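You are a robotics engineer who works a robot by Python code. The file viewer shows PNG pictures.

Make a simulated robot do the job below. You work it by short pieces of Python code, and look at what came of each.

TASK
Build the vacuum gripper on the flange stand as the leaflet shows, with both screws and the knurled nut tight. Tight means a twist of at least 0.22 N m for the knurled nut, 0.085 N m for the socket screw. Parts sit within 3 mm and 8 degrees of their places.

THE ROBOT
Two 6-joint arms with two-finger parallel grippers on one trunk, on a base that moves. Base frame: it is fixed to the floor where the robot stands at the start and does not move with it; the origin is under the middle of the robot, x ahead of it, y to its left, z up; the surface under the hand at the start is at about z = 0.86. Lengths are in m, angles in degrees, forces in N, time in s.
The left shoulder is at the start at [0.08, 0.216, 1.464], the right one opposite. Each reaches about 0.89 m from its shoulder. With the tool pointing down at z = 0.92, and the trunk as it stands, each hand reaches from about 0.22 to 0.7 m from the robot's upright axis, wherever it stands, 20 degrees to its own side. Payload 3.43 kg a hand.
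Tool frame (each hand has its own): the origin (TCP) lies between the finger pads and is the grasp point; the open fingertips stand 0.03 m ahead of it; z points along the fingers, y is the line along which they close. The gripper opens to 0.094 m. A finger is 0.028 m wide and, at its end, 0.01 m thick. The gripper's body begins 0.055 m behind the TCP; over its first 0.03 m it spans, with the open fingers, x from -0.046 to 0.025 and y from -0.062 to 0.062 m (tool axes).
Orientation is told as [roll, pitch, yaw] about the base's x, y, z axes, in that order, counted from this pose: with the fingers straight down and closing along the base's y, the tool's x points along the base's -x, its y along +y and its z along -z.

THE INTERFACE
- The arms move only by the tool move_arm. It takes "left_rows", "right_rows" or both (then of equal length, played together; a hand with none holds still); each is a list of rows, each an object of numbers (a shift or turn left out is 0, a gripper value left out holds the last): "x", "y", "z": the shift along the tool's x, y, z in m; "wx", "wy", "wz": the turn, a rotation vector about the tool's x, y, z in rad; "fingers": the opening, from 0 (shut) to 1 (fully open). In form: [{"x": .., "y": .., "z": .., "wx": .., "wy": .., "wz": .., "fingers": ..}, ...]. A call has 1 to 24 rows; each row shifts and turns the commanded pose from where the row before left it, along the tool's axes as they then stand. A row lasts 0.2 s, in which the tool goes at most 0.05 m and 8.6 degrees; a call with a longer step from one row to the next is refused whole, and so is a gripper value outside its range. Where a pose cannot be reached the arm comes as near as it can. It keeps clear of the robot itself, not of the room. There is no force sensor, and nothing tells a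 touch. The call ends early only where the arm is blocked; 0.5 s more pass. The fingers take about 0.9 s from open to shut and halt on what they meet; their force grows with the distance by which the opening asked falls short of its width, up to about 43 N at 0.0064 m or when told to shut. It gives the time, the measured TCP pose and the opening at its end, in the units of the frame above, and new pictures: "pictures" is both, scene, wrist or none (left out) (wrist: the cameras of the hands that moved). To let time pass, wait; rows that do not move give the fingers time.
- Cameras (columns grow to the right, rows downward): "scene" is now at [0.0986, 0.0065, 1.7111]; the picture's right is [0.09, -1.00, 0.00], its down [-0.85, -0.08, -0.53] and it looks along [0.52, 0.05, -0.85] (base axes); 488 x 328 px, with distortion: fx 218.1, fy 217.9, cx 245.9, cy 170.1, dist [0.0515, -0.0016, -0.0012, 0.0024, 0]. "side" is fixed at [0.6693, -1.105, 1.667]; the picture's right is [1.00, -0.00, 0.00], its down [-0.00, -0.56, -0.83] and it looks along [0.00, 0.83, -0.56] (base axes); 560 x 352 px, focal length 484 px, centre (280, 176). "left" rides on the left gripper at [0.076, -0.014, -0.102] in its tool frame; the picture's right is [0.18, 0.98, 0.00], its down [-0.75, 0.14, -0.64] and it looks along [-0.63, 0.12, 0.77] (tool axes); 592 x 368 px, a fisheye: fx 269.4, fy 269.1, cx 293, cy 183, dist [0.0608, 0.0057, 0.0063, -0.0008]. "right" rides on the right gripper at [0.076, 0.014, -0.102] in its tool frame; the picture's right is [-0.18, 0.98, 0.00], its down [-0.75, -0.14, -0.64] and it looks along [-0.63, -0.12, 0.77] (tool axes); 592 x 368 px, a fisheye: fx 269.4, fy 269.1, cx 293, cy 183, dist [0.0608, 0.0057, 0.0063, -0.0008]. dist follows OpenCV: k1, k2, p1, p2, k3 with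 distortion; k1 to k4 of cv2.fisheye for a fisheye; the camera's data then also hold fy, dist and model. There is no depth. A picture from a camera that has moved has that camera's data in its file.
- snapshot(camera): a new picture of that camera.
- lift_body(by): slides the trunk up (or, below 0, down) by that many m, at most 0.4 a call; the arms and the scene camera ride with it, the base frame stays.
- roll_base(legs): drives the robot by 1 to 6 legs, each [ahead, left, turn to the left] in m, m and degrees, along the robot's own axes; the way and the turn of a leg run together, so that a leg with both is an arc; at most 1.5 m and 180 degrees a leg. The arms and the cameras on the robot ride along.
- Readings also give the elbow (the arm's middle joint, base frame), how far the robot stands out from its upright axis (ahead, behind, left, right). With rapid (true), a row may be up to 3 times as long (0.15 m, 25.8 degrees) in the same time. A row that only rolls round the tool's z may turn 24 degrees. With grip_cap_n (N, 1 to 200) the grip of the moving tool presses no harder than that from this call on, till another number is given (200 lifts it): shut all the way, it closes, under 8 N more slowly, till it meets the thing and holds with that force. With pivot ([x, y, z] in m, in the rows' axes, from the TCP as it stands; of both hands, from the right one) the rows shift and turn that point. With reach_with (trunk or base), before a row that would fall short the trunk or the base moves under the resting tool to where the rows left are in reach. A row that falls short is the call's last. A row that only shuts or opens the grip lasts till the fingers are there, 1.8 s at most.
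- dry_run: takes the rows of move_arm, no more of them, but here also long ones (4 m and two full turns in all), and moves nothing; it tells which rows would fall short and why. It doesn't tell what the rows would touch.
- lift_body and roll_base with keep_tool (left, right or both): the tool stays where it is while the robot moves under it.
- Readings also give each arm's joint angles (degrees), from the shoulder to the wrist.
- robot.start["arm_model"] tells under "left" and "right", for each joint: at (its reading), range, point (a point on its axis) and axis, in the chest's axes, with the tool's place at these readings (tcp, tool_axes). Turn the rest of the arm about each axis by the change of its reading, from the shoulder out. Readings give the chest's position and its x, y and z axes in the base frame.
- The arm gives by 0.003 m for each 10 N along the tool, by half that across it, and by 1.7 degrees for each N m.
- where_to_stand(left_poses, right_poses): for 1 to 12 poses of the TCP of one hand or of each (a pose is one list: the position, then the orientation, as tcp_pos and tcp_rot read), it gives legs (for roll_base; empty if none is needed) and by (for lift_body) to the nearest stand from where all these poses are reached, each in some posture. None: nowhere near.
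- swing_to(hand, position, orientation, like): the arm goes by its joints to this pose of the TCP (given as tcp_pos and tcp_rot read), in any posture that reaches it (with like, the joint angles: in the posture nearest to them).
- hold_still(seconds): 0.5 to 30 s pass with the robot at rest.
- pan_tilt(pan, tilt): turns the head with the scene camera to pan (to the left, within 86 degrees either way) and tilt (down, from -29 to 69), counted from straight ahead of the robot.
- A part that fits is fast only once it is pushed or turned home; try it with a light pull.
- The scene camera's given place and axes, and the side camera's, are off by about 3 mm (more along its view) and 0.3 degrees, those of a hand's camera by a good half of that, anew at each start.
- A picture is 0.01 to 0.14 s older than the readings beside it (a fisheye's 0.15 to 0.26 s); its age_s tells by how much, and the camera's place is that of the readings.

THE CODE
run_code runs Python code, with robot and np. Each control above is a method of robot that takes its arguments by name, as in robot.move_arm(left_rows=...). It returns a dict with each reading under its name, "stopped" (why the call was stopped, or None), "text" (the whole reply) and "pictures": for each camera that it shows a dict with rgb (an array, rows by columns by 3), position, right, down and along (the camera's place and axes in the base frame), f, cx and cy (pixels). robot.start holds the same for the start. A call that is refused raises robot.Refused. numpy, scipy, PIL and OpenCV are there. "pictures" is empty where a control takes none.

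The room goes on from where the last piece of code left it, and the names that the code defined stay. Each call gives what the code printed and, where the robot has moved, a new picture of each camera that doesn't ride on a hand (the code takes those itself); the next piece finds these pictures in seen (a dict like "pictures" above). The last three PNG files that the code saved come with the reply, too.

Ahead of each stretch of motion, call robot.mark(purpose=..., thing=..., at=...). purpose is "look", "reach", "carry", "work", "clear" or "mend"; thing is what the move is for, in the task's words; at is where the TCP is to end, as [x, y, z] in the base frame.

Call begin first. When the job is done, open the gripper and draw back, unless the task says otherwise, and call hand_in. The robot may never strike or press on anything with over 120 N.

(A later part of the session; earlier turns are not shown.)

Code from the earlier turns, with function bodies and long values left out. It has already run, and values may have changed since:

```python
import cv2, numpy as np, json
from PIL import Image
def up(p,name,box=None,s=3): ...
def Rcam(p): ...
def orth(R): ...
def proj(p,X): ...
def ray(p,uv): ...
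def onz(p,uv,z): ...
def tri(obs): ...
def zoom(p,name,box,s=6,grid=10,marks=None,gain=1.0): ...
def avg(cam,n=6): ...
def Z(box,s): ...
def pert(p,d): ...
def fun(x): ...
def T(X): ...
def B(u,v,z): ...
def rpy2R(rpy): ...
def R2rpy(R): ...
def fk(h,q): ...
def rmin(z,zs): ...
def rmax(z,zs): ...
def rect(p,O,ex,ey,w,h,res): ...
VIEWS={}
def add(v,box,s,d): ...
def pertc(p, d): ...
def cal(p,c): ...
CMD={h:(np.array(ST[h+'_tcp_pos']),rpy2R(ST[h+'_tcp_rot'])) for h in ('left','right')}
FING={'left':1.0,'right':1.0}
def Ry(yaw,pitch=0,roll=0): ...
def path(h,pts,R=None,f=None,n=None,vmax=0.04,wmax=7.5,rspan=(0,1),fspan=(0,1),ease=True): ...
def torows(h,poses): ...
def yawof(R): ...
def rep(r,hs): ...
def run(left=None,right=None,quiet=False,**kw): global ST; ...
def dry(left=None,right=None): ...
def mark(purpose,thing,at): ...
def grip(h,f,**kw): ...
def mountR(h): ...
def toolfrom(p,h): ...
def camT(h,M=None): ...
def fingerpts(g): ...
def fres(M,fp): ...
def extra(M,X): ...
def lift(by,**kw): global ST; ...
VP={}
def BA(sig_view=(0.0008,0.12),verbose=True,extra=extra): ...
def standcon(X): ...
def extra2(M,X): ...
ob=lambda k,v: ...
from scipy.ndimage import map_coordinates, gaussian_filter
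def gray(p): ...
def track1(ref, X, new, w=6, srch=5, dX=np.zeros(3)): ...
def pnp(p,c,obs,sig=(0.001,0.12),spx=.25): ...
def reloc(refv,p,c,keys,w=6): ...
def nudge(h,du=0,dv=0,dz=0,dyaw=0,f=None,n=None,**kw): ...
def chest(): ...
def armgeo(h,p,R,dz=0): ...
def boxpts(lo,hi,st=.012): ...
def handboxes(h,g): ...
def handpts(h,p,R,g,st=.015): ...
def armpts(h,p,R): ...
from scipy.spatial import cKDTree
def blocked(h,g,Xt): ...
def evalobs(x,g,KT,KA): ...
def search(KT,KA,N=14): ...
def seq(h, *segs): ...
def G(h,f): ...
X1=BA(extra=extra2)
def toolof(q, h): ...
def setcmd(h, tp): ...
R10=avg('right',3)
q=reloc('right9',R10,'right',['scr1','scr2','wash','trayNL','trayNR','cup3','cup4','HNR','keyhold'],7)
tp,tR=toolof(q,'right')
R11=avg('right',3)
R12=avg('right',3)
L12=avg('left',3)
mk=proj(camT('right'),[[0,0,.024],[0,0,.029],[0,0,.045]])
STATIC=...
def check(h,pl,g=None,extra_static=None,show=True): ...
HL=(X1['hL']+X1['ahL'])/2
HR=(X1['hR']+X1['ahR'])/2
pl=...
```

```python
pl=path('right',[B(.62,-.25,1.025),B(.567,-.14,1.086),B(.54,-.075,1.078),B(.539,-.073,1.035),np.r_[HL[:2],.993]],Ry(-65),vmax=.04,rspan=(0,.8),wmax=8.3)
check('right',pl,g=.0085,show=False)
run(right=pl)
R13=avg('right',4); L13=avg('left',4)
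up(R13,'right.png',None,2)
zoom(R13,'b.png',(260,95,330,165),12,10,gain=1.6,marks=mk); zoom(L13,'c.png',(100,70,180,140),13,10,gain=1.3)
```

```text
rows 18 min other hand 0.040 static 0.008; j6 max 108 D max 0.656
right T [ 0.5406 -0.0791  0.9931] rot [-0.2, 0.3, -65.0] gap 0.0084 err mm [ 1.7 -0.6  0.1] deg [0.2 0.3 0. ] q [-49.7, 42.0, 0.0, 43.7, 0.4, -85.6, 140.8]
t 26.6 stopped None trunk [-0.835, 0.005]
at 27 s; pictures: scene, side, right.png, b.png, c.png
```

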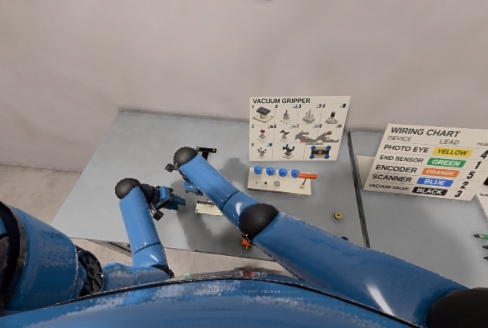

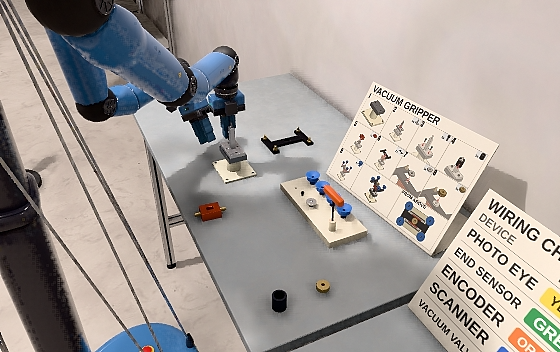

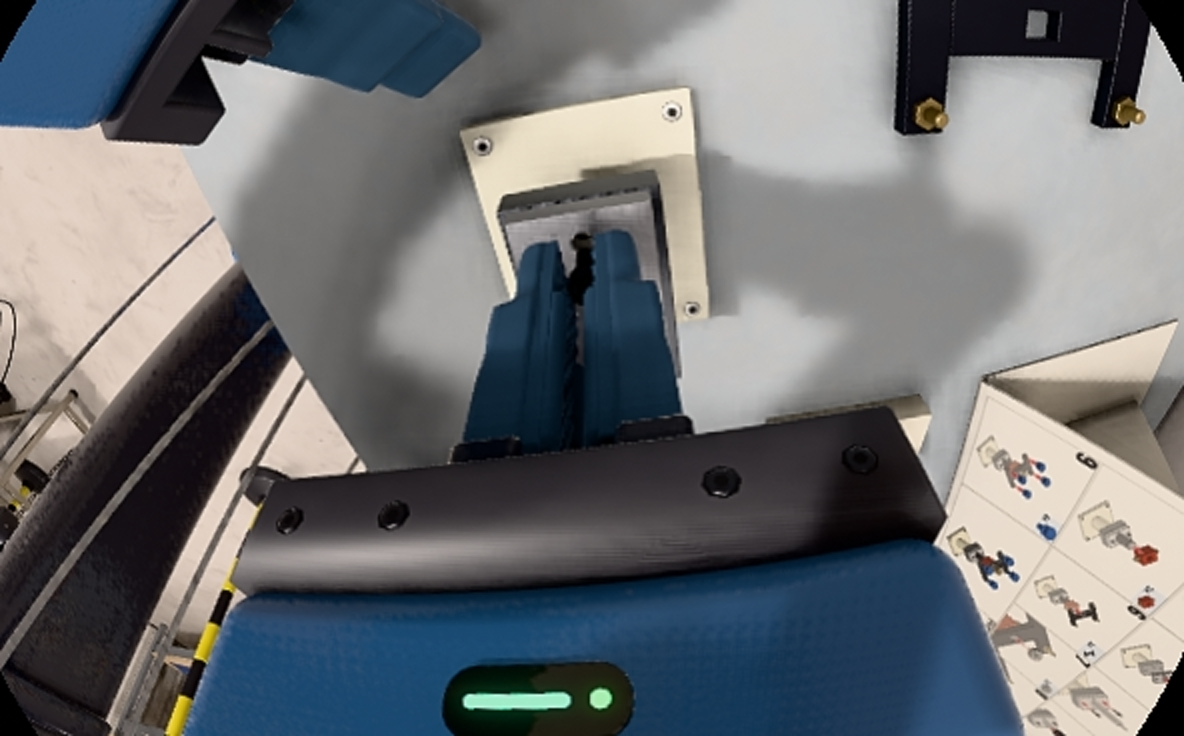

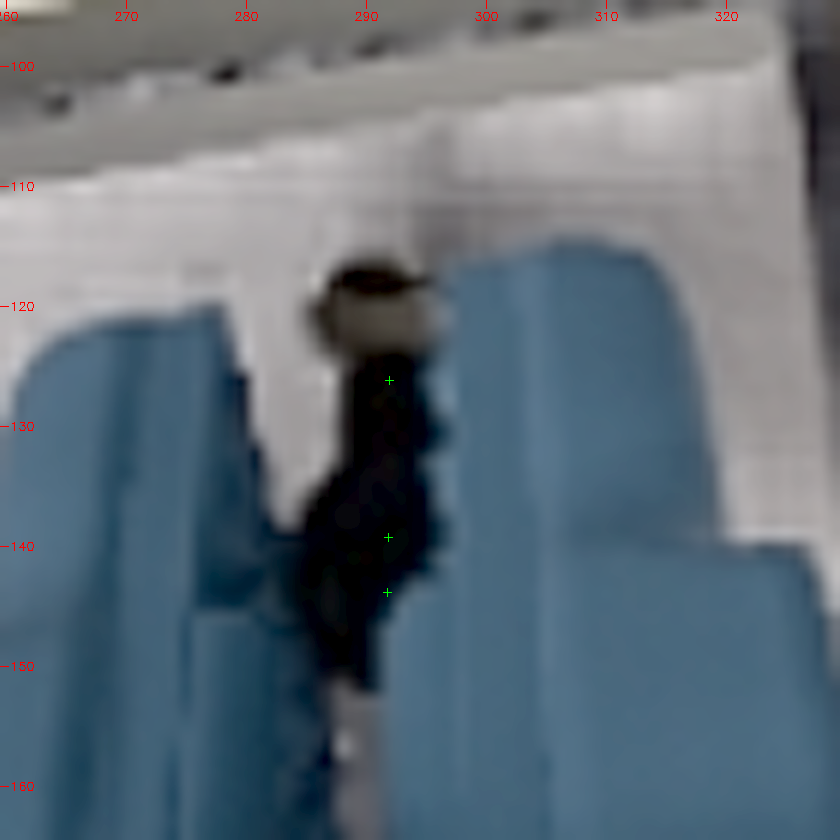

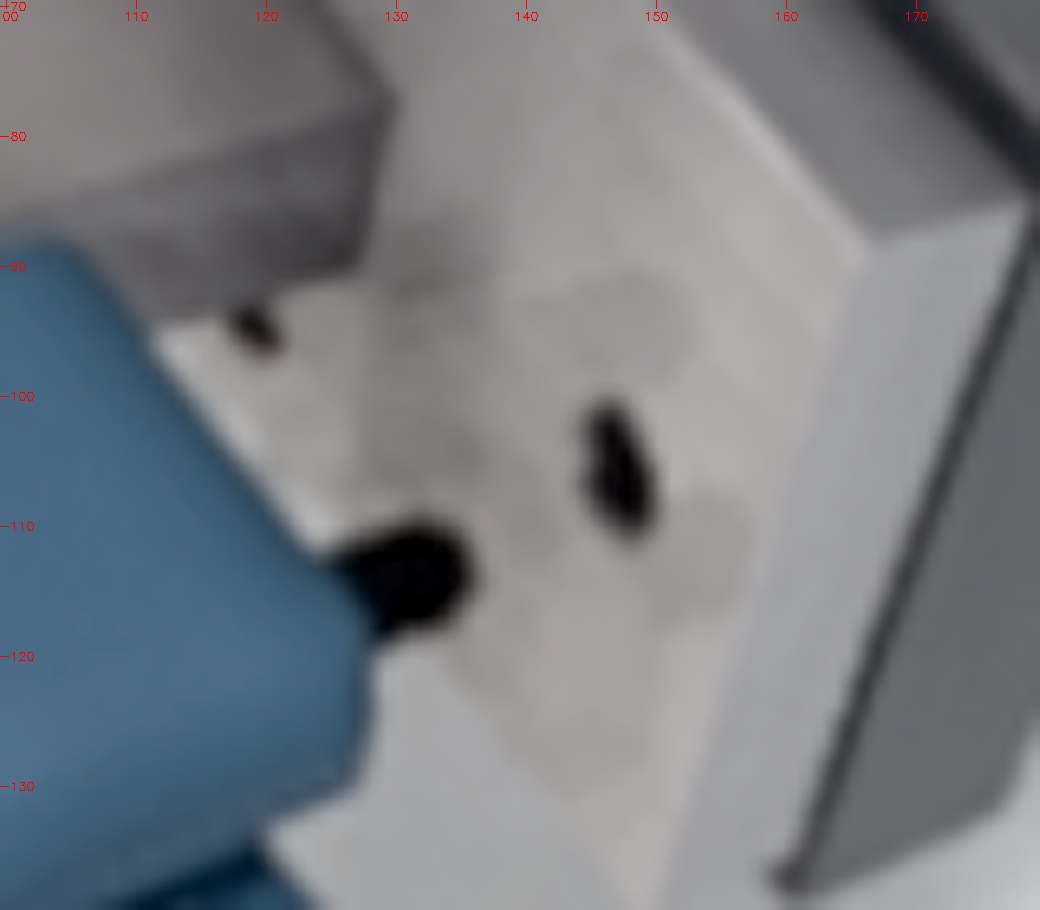

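```python
def sheet(name,items,s=10):
    ims=[]
    for p,box,curves,gain in items:
        a=p['rgb'][box[1]:box[3],box[0]:box[2]]; a=cv2.resize(a,None,fx=s,fy=s,interpolation=cv2.INTER_CUBIC)
        a=np.ascontiguousarray((255*(a/255.)**(1/gain)).astype(np.uint8))
        for c in curves:
            q=(np.array(c)-box[:2]+.5)*s-.5
            if len(q)==1: cv2.drawMarker(a,tuple(int(round(x)) for x in q[0]),(0,255,0),0,9,1)
            else: cv2.polylines(a,[np.round(q*16).astype(np.int32)],False,(0,255,0),1,cv2.LINE_AA,4)
        for x in range(-(-box[0]//10)*10,box[2],10):
            X=int((x-box[0]+.5)*s); cv2.line(a,(X,0),(X,8),(255,0,0),1); cv2.putText(a,str(x),(X-12,20),0,.4,(255,0,0),1)
        for y in range(-(-box[1]//10)*10,box[3],10):
            Y=int((y-box[1]+.5)*s); cv2.line(a,(0,Y),(8,Y),(255,0,0),1); cv2.putText(a,str(y),(10,Y+4),0,.4,(255,0,0),1)
        ims.append(a)
    H=max(i.shape[0] for i in ims)
    Image.fromarray(np.hstack([np.pad(i,((0,H-i.shape[0]),(0,6),(0,0))) for i in ims])).save(name)
def circ(c,r,R=np.eye(3),n=48):
    t=np.linspace(0,2*np.pi,n+1); return np.array(c)+(np.c_[np.cos(t),np.sin(t),0*t]*r)@R.T
def hull(p,*cs):
    q=proj(p,np.vstack(cs)).astype(np.float32); h=cv2.convexHull(q).reshape(-1,2); return np.vstack([h,h[:1]])
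def revolve(p,c,prof,R=np.eye(3)):
    # prof: list of convex pieces, each a list of (r,z)
    return [hull(p,*[circ(np.array(c)+R[:,2]*z,r,R) for r,z in pc]) for pc in prof]
def boxat(p,X,w=30,h=None):
    u,v=proj(p,X)[0]; h=h or w
    u=int(np.clip(u,w,p['rgb'].shape[1]-w)); v=int(np.clip(v,h,p['rgb'].shape[0]-h)); return np.array([u-w,v-h,u+w,v+h])
SK=['bNR','bNL','bFR','bFL','cNL','cFR','cFL','cNR']
def darkspot(p,uv,r=3):
    g=gaussian_filter(gray(p),.6); u,v=int(round(uv[0])),int(round(uv[1]))
    a=g[v-r:v+r+1,u-r:u+r+1]; j,i=np.unravel_index(a.argmin(),a.shape); u+=i-r; v+=j-r
    a=g[v-2:v+3,u-2:u+3]; w=np.maximum(0,(a.min()+np.percentile(a,85))/2-a); gy,gx=np.mgrid[-2:3,-2:3]
    return np.array([u+(w*gx).sum()/w.sum(),v+(w*gy).sum()/w.sum()])
q=cal(R13,'right')
zoom(R13,'a.png',(220,35,365,170),9,10,gain=1.2,marks=proj(q,[X1[k] for k in SK+['tNL','tFL','uNL','aNL','ahL']]))
```

```text
at 27 s; pictures: a.png
```

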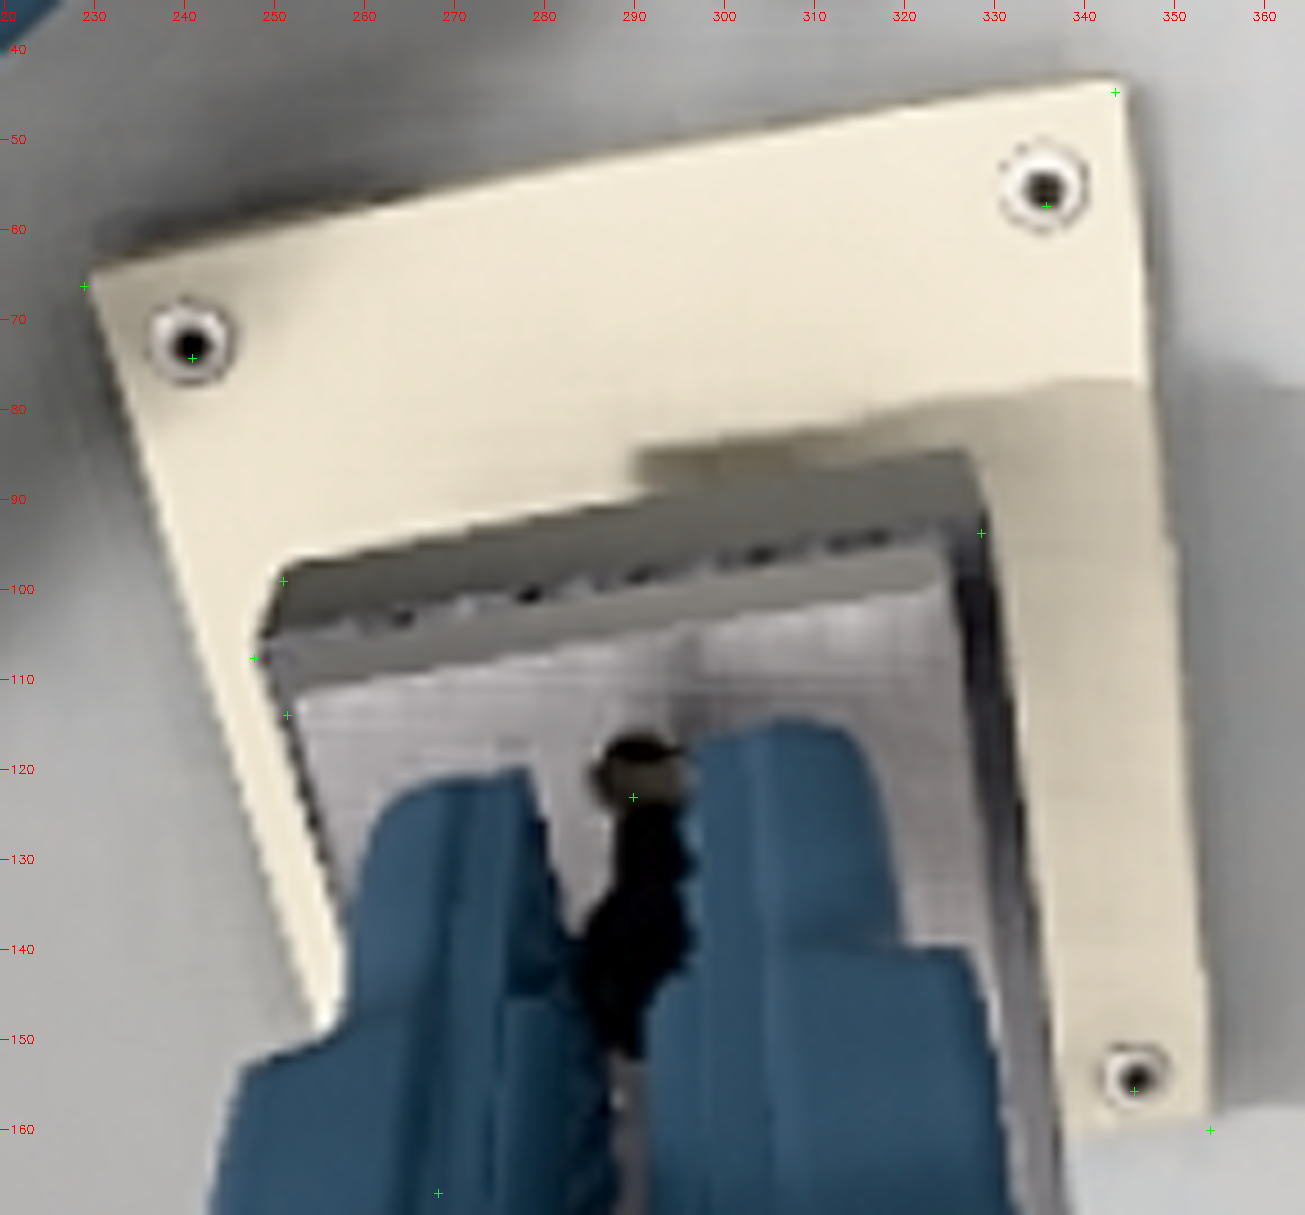

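```python
VIEWS['right13']=('right',R13)
add('right13',(220,35),9,dict(bNL=(191,345),bFL=(1045,190),bFR=(1136,1080),cNL=(87,273),cFL=(1124,78),cFR=(1211,1114),tNL=(254,640),tFL=(988,512),uNL=(284,562),aNL=(293,696),aFL=(948,580),ahL=(640,777)))
X1=BA(extra=extra2,verbose=False)
qr=VP['right13']; ql=reloc('left9',L13,'left',['bNL','bFL','cNL','cFL','uNL','uNR','tNR','aNR'],6)
X,res=tri([(qr,(291.9,126.8)),(ql,(133.8,113.1))]); print(T(X),res,T(X1['ahL']),T(X1['hL']))
tp,tR=toolof(qr,'right'); print(T(tp),R2rpy(tR),tR.T@(X-tp))
SCREW=lambda L=.014:[[(.0019,0),(.0025,.0006),(.0025,L)],[(.00425,L),(.00425,L+.005)]]
sheet('a.png',[(p,boxat(p,X,26),revolve(p,X,SCREW())+[proj(p,circ(X1['ahL'],.0033))],1.4) for p in (qr,ql)],12)
```

```text
left res [-0.02  0.08  0.09  0.14 -0.84 -0.4   0.35  0.21  0.1   0.14 -0.06 -0.21 -0.23 -0.24  0.42  0.18] d mm [-0.2 -0.9 -0.1] [ 0.01  0.09 -0.08]
[ 0.5402 -0.0777  0.9506] [array([ 0.05, -0.34]), array([-0.27, -0.21])] [ 0.539  -0.0786  0.9406] [ 0.5393 -0.0783  0.9302]
[ 0.5403 -0.0781  0.9948] [ -0.2485   0.27   -64.9301] [0.0002 0.     0.0441]
at 27 s; pictures: a.png
```

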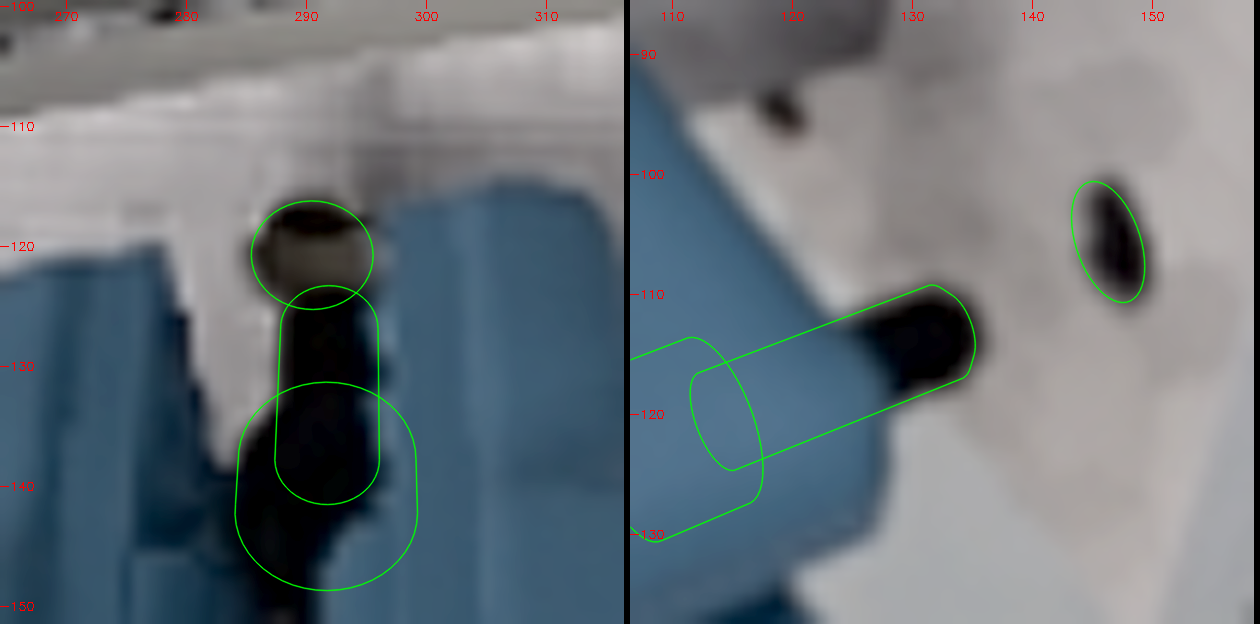

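```python
setcmd('right',tp); p0=tp
run(right=path('right',[p0+B(-.001,-.0007,-.005),p0+B(-.001,-.0007,-.0212)],n=6))
R14=avg('right',4); L14=avg('left',4)
qr=reloc('right13',R14,'right',['bNL','bFL','bFR','cNL','cFL','uNL','tNL'],6)
tp,tR=toolof(qr,'right'); print(T(tp),R2rpy(tR),'cmd',T(CMD['right'][0]))
sheet('a.png',[(R13,np.array([266,110,318,162]),[],1.6),(R14,np.array([266,110,318,162]),[],1.6)],12)
```

```text
right T [ 0.5377 -0.0779  0.972 ] rot [-0.3, 0.3, -64.9] gap 0.0084 err mm [-1.5  0.9 -1.6] deg [0.1 0.4 0.1] q [-49.7, 43.2, 0.0, 37.7, 0.4, -80.8, 140.7]
t 28.1 stopped None trunk [-0.835, 0.005]
right res [ 0.06 -0.03  0.09 -0.17 -0.05  0.01  0.09  0.21  0.03 -0.08  0.1  -0.32 -0.27  0.47] d mm [ 0.1  1.3 -1.1] [ 0.01  0.09 -0.03]
[ 0.5394 -0.0797  0.9735] [ -0.2001   0.3947 -64.8533] cmd [ 0.5393 -0.0788  0.9736]
at 28 s; pictures: scene, side, a.png
```

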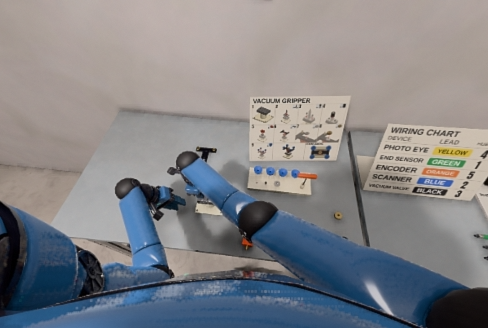

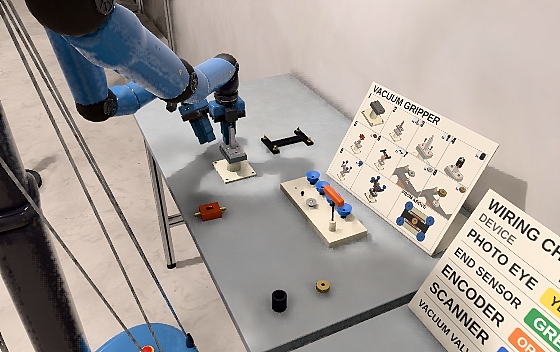

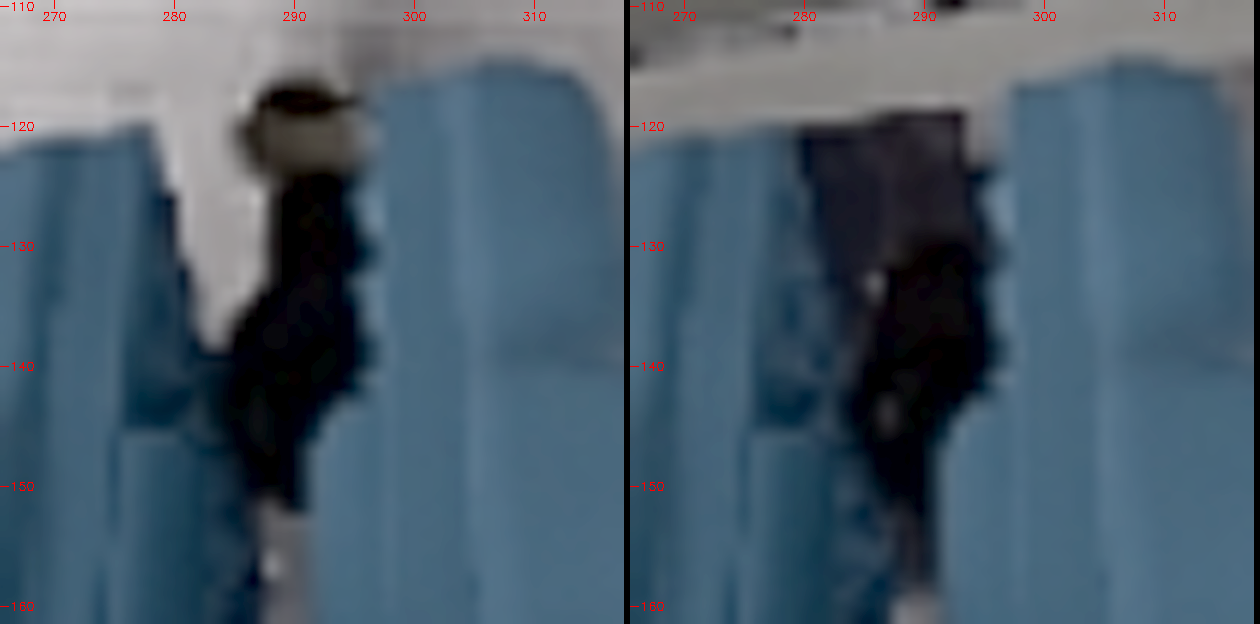

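```python
mark('clear','socket screw',CMD['right'][0]+[0,0,.1])
run(right=seq('right',G('right',.22),lambda:path('right',[CMD['right'][0]+B(0,.002,.026)],n=3)))
R15=avg('right',4); L15=avg('left',4)
qr=reloc('right13',R15,'right',['bNL','bFL','bFR','cNL','cFL','uNL','tNL'],6)
ql=reloc('left9',L15,'left',['bNL','bFL','cFL','uNL','uNR','tNR','aNR'],6)
X=np.r_[HL[:2],.9292]
sheet('a.png',[(p,boxat(p,X+[0,0,.016],20),[],2.0) for p in (qr,ql)],16)
sheet('b.png',[(p,boxat(p,X+[0,0,.016],20),revolve(p,X,SCREW(.016)),1.5) for p in (qr,ql)],16)
```

```text
right T [ 0.5387 -0.0794  0.9964] rot [-0.2, -0.2, -64.8] gap 0.0204 err mm [-0.6 -2.5 -3.2] deg [-0.3  0.1  0.2] q [-49.9, 42.2, 0.0, 44.0, 0.1, -86.5, 140.9]
t 29.7 stopped None trunk [-0.835, 0.005]
lost bFR 0.33
right res [ 0.02 -0.21 -0.23 -0.14  0.24  0.38 -0.09 -0.01  0.03 -0.06  0.06  0.03] d mm [ 0.6 -2.9  3. ] [ 0.04  0.06 -0.08]
left res [-0.23 -0.1   0.02  0.09  0.24  0.11 -0.   -0.02 -0.1  -0.15 -0.19 -0.17  0.4   0.24] d mm [ 0.  -0.6 -0.2] [ 0.01  0.07 -0.05]
at 30 s; pictures: scene, side, a.png, b.png
```

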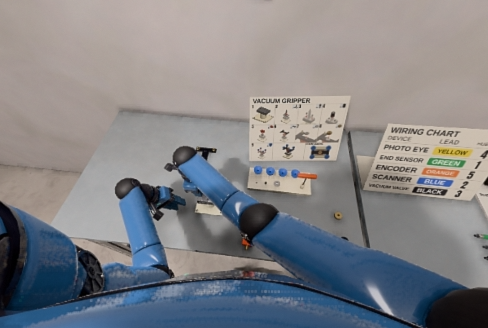

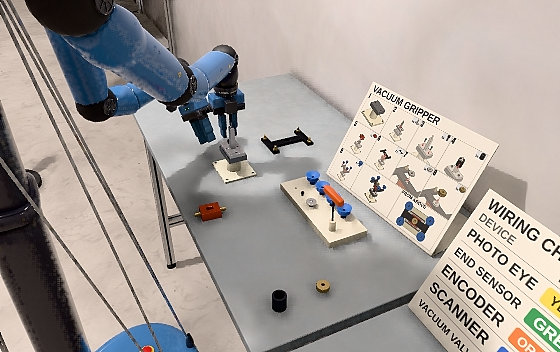

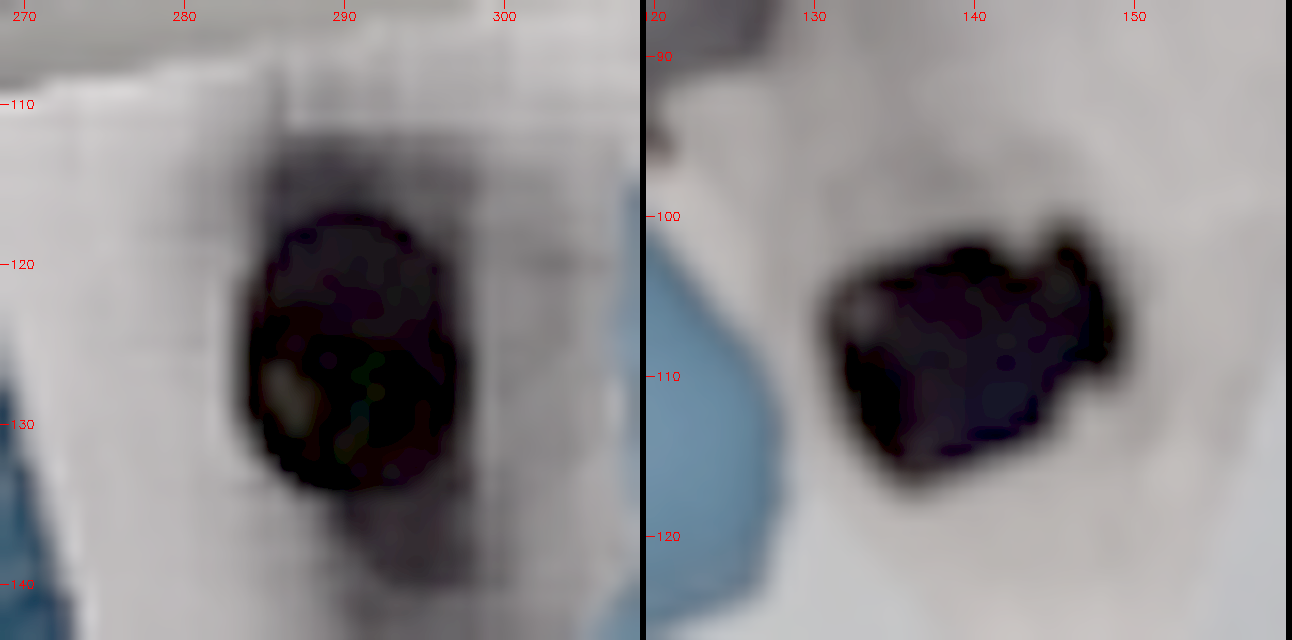

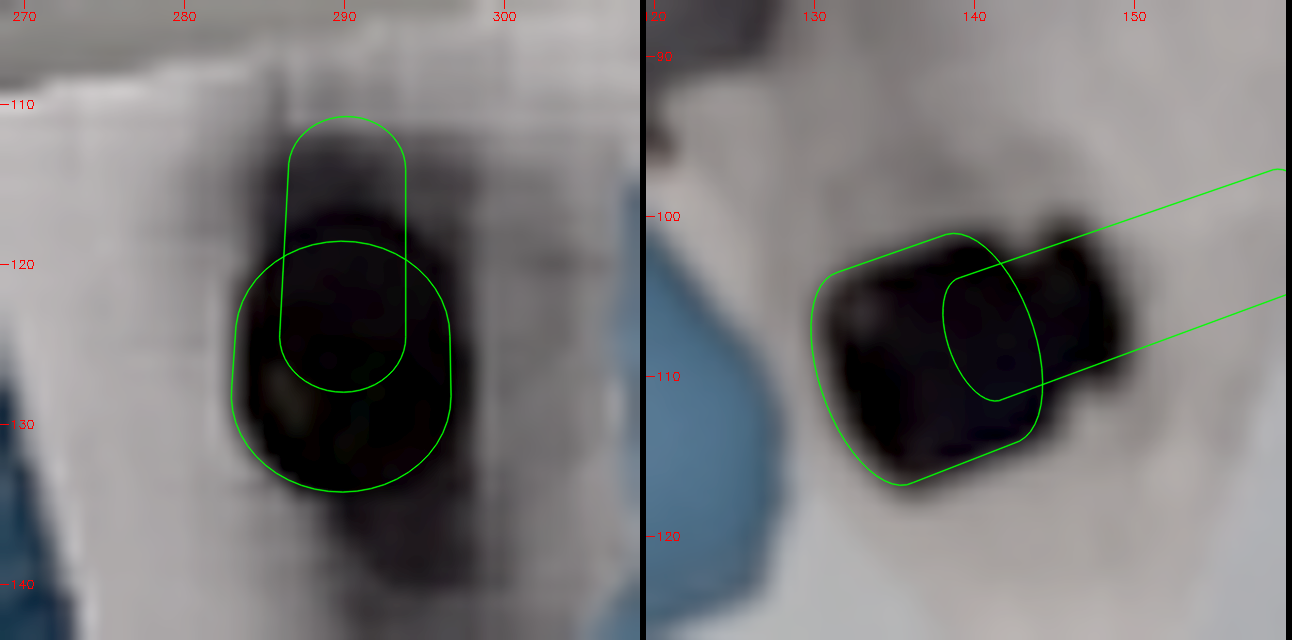

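```python
tp,tR=toolof(qr,'right'); print(T(tp),T(CMD['right'][0]))
s2=X1['scr2']
mark('reach','socket screw',np.r_[s2[:2],.9153])
pl=path('right',[B(.54,-.075,1.05),B(.548,-.095,1.074),B(.575,-.16,1.07),B(.635,-.30,.99),np.r_[s2[:2],.94]],Ry(25),vmax=.04,rspan=(.15,1),wmax=8.3)
check('right',pl,show=False)
def hold(h,n=1): return lambda:[(CMD[h][0],CMD[h][1],None)]*n
run(right=pl+[pl[-1]])
R16=avg('right',3)
q=reloc('right9',R16,'right',['scr2','wash','trayNL','trayNR','cup3','cup4','keyhold'],7)
tp,tR=toolof(q,'right'); print(T(tp),R2rpy(tR),tR.T@(X1['scr2']-tp),T(CMD['right'][0]))
sheet('a.png',[(q,boxat(q,s2,40),revolve(q,s2-[0,0,.021],SCREW(.016)),1.5)],10)
```

```text
[ 0.5405 -0.0778  0.9941] [ 0.5393 -0.0768  0.9996]
rows 17 min other hand 0.047 static 0.011; j6 max 107 D max 0.650
right T [ 0.6509 -0.3424  0.9376] rot [0.1, 0.1, 24.7] gap 0.0204 err mm [-1.  -2.2 -2.4] deg [ 0.   0.1 -0.3] q [-20.5, 28.0, 0.0, 58.3, 0.2, -86.3, 21.9]
t 33.9 stopped None trunk [-0.835, 0.005]
right res [-0.07  0.05 -0.55 -0.18 -0.11  0.05 -0.01 -0.03  4.42  0.61  1.56 -0.18 -0.55 -0.22] d mm [-0.2 -1.1  0.5] [ 0.07  0.02 -0.04]
[ 0.6505 -0.3416  0.9385] [ 0.179   0.1155 24.7702] [-0.0015  0.0013  0.0482] [ 0.652  -0.3402  0.94  ]
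at 34 s; pictures: scene, side, a.png
```

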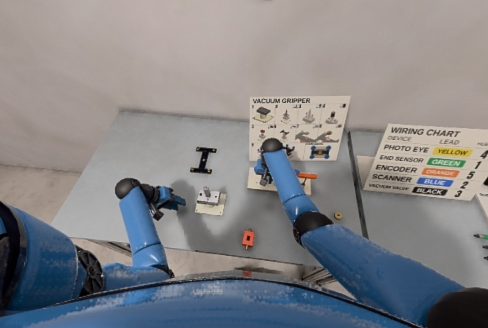

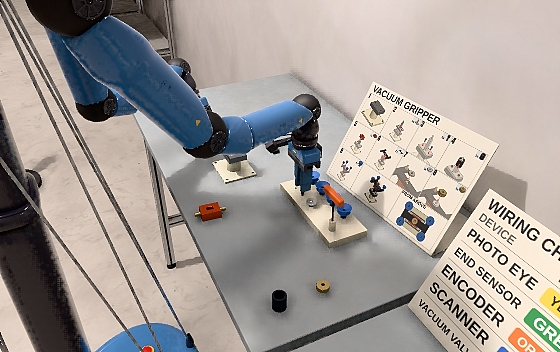

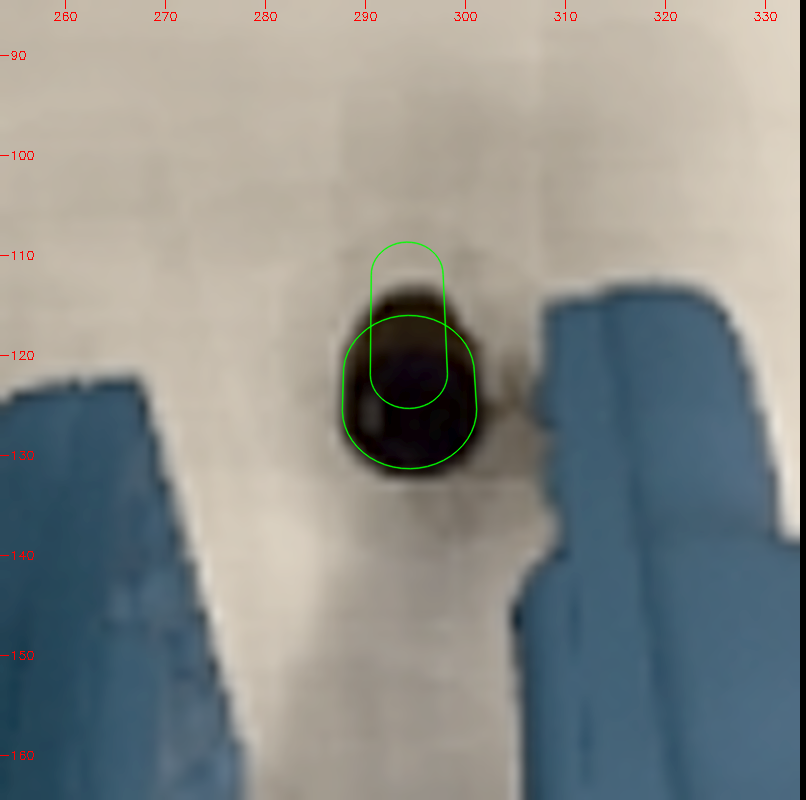

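```python
def settle(pl,n=2): return pl+[(pl[-1][0],pl[-1][1],None)]*n
setcmd('right',tp)
tgt=tp+tR@[-.0017,.0016,0]+[0,0,-.0238]
run(right=settle(path('right',[tgt+[0,0,.012],tgt],Ry(25),n=3),1))
R17=avg('right',3)
sheet('a.png',[(R17,np.array([262,108,322,168]),[m[None] for m in mk],1.6)],12)
q=reloc('right9',R17,'right',['scr2','wash','trayNL','trayNR','keyhold'],7)
tp,tR=toolof(q,'right'); d=tR.T@(X1['scr2']-tp); print(T(tp),d)
if np.abs(d[:2]).max()<.001 and abs(d[2]-.024)<.0015:
    grip('right',0.0)
    mark('carry','socket screw',np.r_[HR[:2],.973])
    pl=seq('right',lambda:path('right',[CMD['right'][0]+[0,0,.02],B(.63,-.30,.985),B(.565,-.19,1.005),B(.539,-.146,1.0),np.r_[HR[:2],.99]],Ry(115),vmax=.035,rspan=(.1,.88),wmax=8.3))
    o=check('right',pl,g=.0085,show=False)
    if o[:,5].min()>.006:
        run(right=settle(pl))
        R18=avg('right',4); L18=avg('left',4)
        q=cal(R18,'right')
        zoom(R18,'b.png',(220,35,365,170),9,10,gain=1.2,marks=proj(q,[X1[k] for k in SK+['tNR','tFR','uNR','aNR','ahR']]))
        zoom(L18,'c.png',(60,20,130,90),13,10,gain=1.3)
```

```text
right T [ 0.6508 -0.339   0.9141] rot [0.1, 0.1, 24.7] gap 0.0204 err mm [-1.4  1.  -0.6] deg [ 0.   0.1 -0.3] q [-20.8, 29.7, 0.0, 51.0, 0.2, -80.8, 22.2]
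t 35.0 stopped None trunk [-0.835, 0.005]
right res [ 0.15 -0.1  -0.12 -0.04  0.01  0.07  0.1   0.31 -0.1  -0.12] d mm [ 1.2  0.7 -0.2] [-0.05  0.05 -0.08]
[ 0.651  -0.3391  0.915 ] [-0.001  -0.0011  0.0247]
at 35 s; pictures: scene, side, a.png
```

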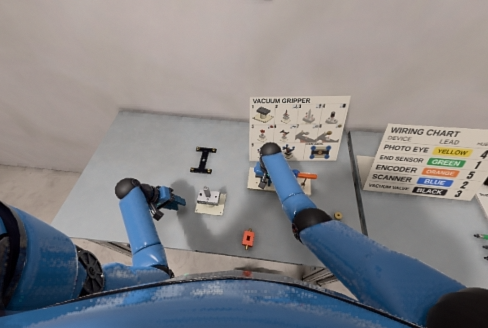

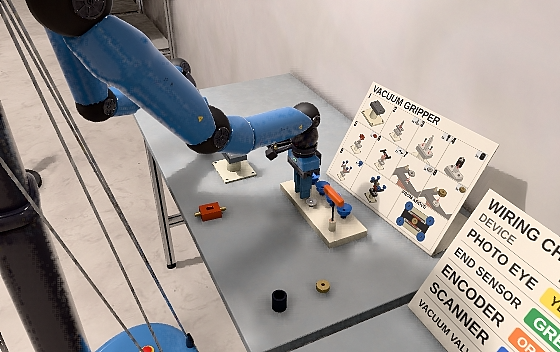

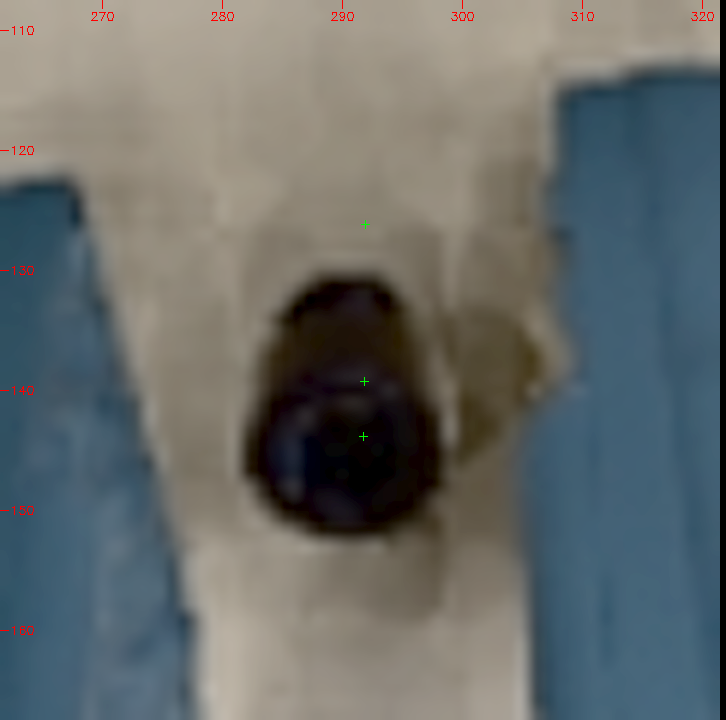

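```python
setcmd('right',tp)
run(right=seq('right',lambda:path('right',[tp+tR@[-.0006,-.0008,.0003]],n=1),G('right',0.0)))
mark('carry','socket screw',np.r_[HR[:2],.973])
pl=seq('right',lambda:path('right',[CMD['right'][0]+[0,0,.02],B(.63,-.30,.985),B(.565,-.19,1.005),B(.539,-.146,1.0),np.r_[HR[:2],.99]],Ry(115),vmax=.035,rspan=(.1,.88),wmax=8.3))
o=check('right',pl,g=.0085)
assert o[:,5].min()>.006
run(right=settle(pl))
R18=avg('right',4); L18=avg('left',4)
q=cal(R18,'right')
zoom(R18,'b.png',(220,35,365,170),9,10,gain=1.2,marks=proj(q,[X1[k] for k in SK+['tNR','tFR','uNR','aNR','ahR']]))
zoom(L18,'c.png',(60,20,130,90),13,10,gain=1.3)
```

```text
right T [ 0.6516 -0.3404  0.914 ] rot [0.1, 0.2, 24.7] gap 0.0085 err mm [ 0.  -0.4 -0.7] deg [ 0.   0.2 -0.3] q [-20.6, 29.9, 0.0, 50.7, 0.2, -80.7, 22.1]
t 36.5 stopped None trunk [-0.835, 0.005]
[[  0.652  -0.34    0.922  25.      0.283   0.143  83.069   0.638]
 [  0.652  -0.34    0.931  25.      0.285   0.146  85.085   0.633]
 [  0.651  -0.339   0.942  25.      0.286   0.148  87.29    0.627]
 [  0.648  -0.334   0.954  30.536   0.284   0.148  89.881   0.619]
 [  0.643  -0.324   0.967  36.937   0.276   0.146  92.566   0.611]
 [  0.636  -0.31    0.979  43.929   0.264   0.143  94.859   0.604]
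 [  0.628  -0.297   0.986  51.379   0.252   0.135  96.223   0.6  ]
 [  0.62   -0.283   0.991  59.158   0.231   0.118  97.152   0.597]
 [  0.611  -0.267   0.995  67.133   0.209   0.096  97.948   0.594]
 [  0.601  -0.25    0.999  75.174   0.187   0.074  98.555   0.593]
 [  0.591  -0.233   1.002  83.15    0.167   0.055  98.934   0.592]
 [  0.58   -0.216   1.004  90.929   0.148   0.044  99.07    0.593]
 [  0.571  -0.2     1.005  98.379   0.132   0.039  98.97    0.595]
 [  0.562  -0.185   1.005 105.371   0.12    0.037  98.668   0.597]
 [  0.552  -0.17    1.004 111.771   0.11    0.033  98.218   0.6  ]
 [  0.544  -0.158   1.003 115.      0.101   0.025  97.601   0.603]
 [  0.54   -0.149   1.001 115.      0.092   0.016  96.87    0.607]
 [  0.538  -0.143   0.997 115.      0.086   0.011  95.802   0.611]
 [  0.538  -0.14    0.99  115.      0.08    0.008  94.251   0.616]]
right T [ 0.54   -0.1405  0.9888] rot [0.0, -0.2, 114.8] gap 0.0085 err mm [ 1.7  0.  -1.2] deg [ 0.2  0.1 -0.2] q [-45.6, 31.0, 0.0, 62.4, 0.1, -93.3, -43.0]
t 40.8 stopped None trunk [-0.835, 0.005]
at 41 s; pictures: scene, side, b.png, c.png
```

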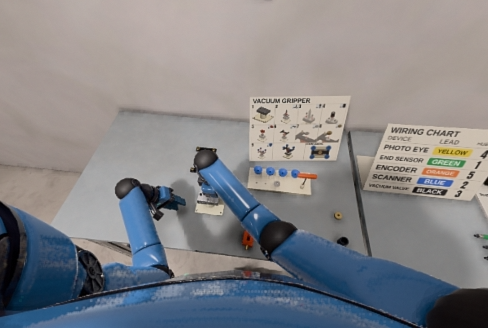

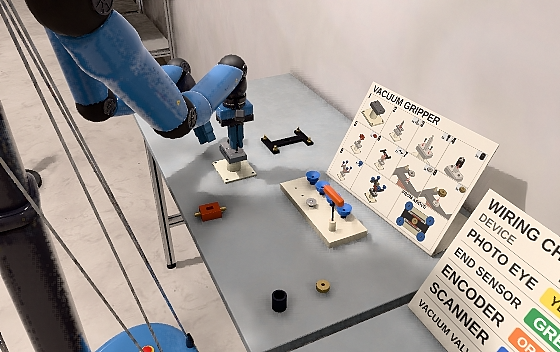

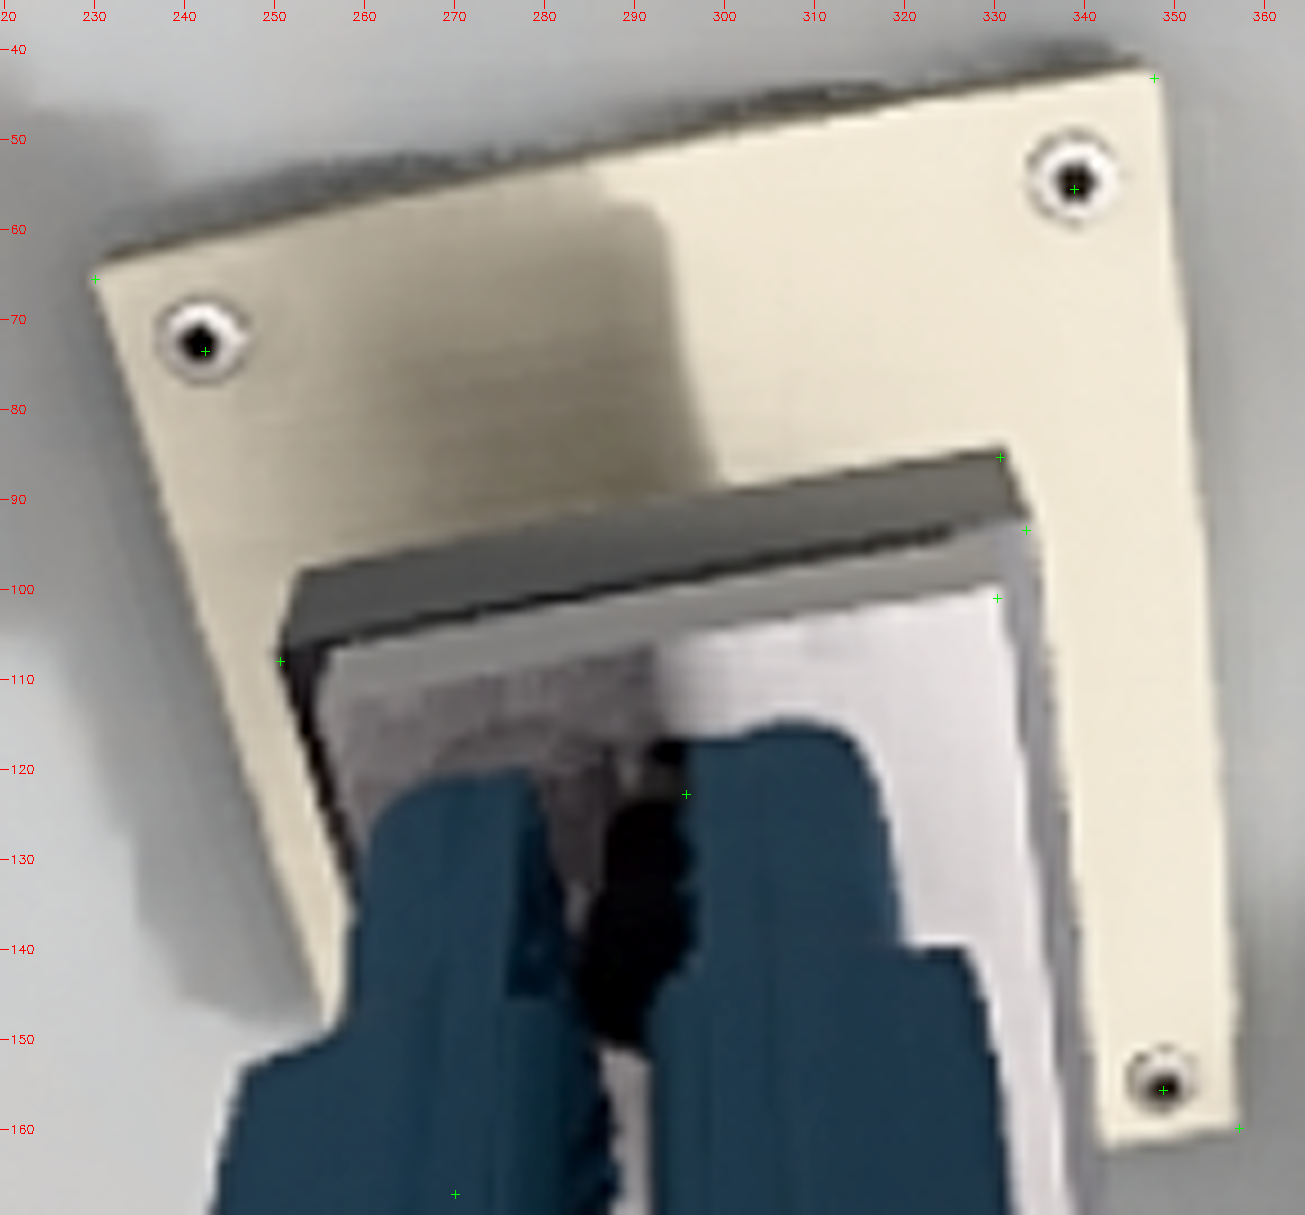

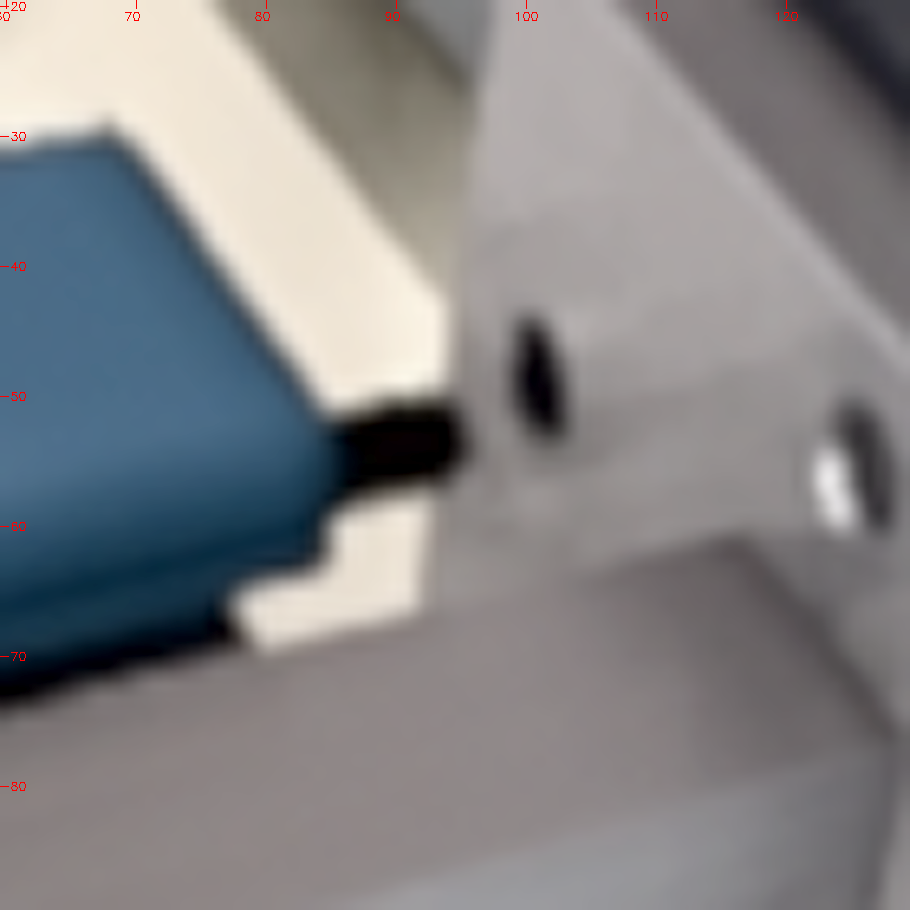

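```python
VIEWS['right18']=('right',R18)
add('right18',(220,35),9,dict(bFR=(199,343),bNR=(1075,181),bNL=(1164,1087),cFR=(93,272),cNR=(1160,68),cNL=(1241,1128),tFR=(277,651),tNR=(1033,519),uNR=(1005,445),uFR=(300,571),aNR=(1003,585),aFR=(318,706)))
X1=BA(extra=extra2,verbose=True)
qr=VP['right18']; ql=reloc('left9',L18,'left',['bNL','bFL','cFL','uNL','uNR','tNR','aNR'],6)
X,res=tri([(qr,(291.3,126.5)),(ql,(93.8,53.4))]); print(T(X),res,T(X1['ahR']),T(X1['hR']),T(X1['ahL']),T(X1['hL']))
tp,tR=toolof(qr,'right'); print(T(tp),R2rpy(tR),tR.T@(X-tp))
sheet('a.png',[(p,boxat(p,X,26),revolve(p,X,SCREW(.016))+[proj(p,circ(X1['ahR'],.0033))],1.4) for p in (qr,ql)],12)
```

```text
scene [-0.    3.36 -4.22] [-0.063 -0.321  0.18 ]
side [ 0.91 -0.67  1.87] [-0.088 -0.033  0.232]
left [ 0.07 -1.18  2.99] [-0.037  0.232  0.225]
right [ 0.44 -0.38 -2.25] [-0.009  0.041  0.06 ]
left0 rms 0.22 [0.85 0.35 0.34] [-0.084  0.06  -0.045] []
left1 rms 0.24 [-0.34  0.92  0.6 ] [-0.048 -0.266  0.031] [('cNL', [-0.3, 0.8])]
left2 rms 0.12 [-0.25 -1.11 -0.41] [ 0.081 -0.121  0.077] []
left3 rms 0.08 [0.46 0.1  0.4 ] [-0.039  0.02   0.028] []
left6 rms 0.20 [ 1.09  1.48 -0.91] [ 0.04   0.237 -0.094] []
left8 rms 0.27 [-0.06  0.04  0.83] [-0.053 -0.008  0.056] [('uNL', [0.8, 0.7])]
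left9 rms 0.25 [-0.29 -0.43 -0.2 ] [ 0.014  0.131 -0.016] [('tNL', [-0.3, -0.8])]
right0 rms 0.27 [-0.91 -0.12  0.17] [ 0.023 -0.059 -0.017] [('cNL', [0.0, -0.9])]
right1 rms 0.28 [-1.84  0.63  3.12] [ 0.074 -0.054  0.062] [('pinF', [0.5, -0.7]), ('cNR', [0.6, 0.5])]
right13 rms 0.16 [-0.27  1.18  0.14] [-0.043  0.024  0.075] []
right18 rms 0.16 [-0.14  0.27  1.38] [ 0.027  0.052 -0.016] []
right6 rms 0.18 [ 0.2   0.4  -0.26] [-0.099 -0.034  0.085] []
right8 rms 0.21 [-0.21  0.28  0.04] [-0.03  -0.059  0.066] []
right9 rms 0.14 [-0.13 -0.95 -0.48] [ 0.009 -0.028 -0.062] []
scene0 rms 0.31 [-0.    0.24 -0.3 ] [-0.01  -0.051  0.029] [('HNR', [-0.3, -1.0]), ('HFR', [-0.1, -0.9])]
side0 rms 0.21 [ 0. -0.  0.] [-0. -0.  0.] []
left res [ 0.11 -0.04  0.06  0.09  0.05 -0.01 -0.21 -0.09 -0.16 -0.16 -0.27 -0.11  0.82  0.38] d mm [-0.  -0.5 -0.1] [ 0.02  0.09 -0.04]
[ 0.541  -0.1404  0.9455] [array([ 0.11, -0.11]), array([-0.02,  0.14])] [ 0.5382 -0.1406  0.9406] [ 0.5387 -0.1405  0.9302] [ 0.5389 -0.0787  0.9407] [ 0.5393 -0.0784  0.9303]
[ 0.5408 -0.14    0.9892] [  0.0557  -0.097  114.9084] [ 0.0006 -0.0002  0.0437]
at 41 s; pictures: a.png
```

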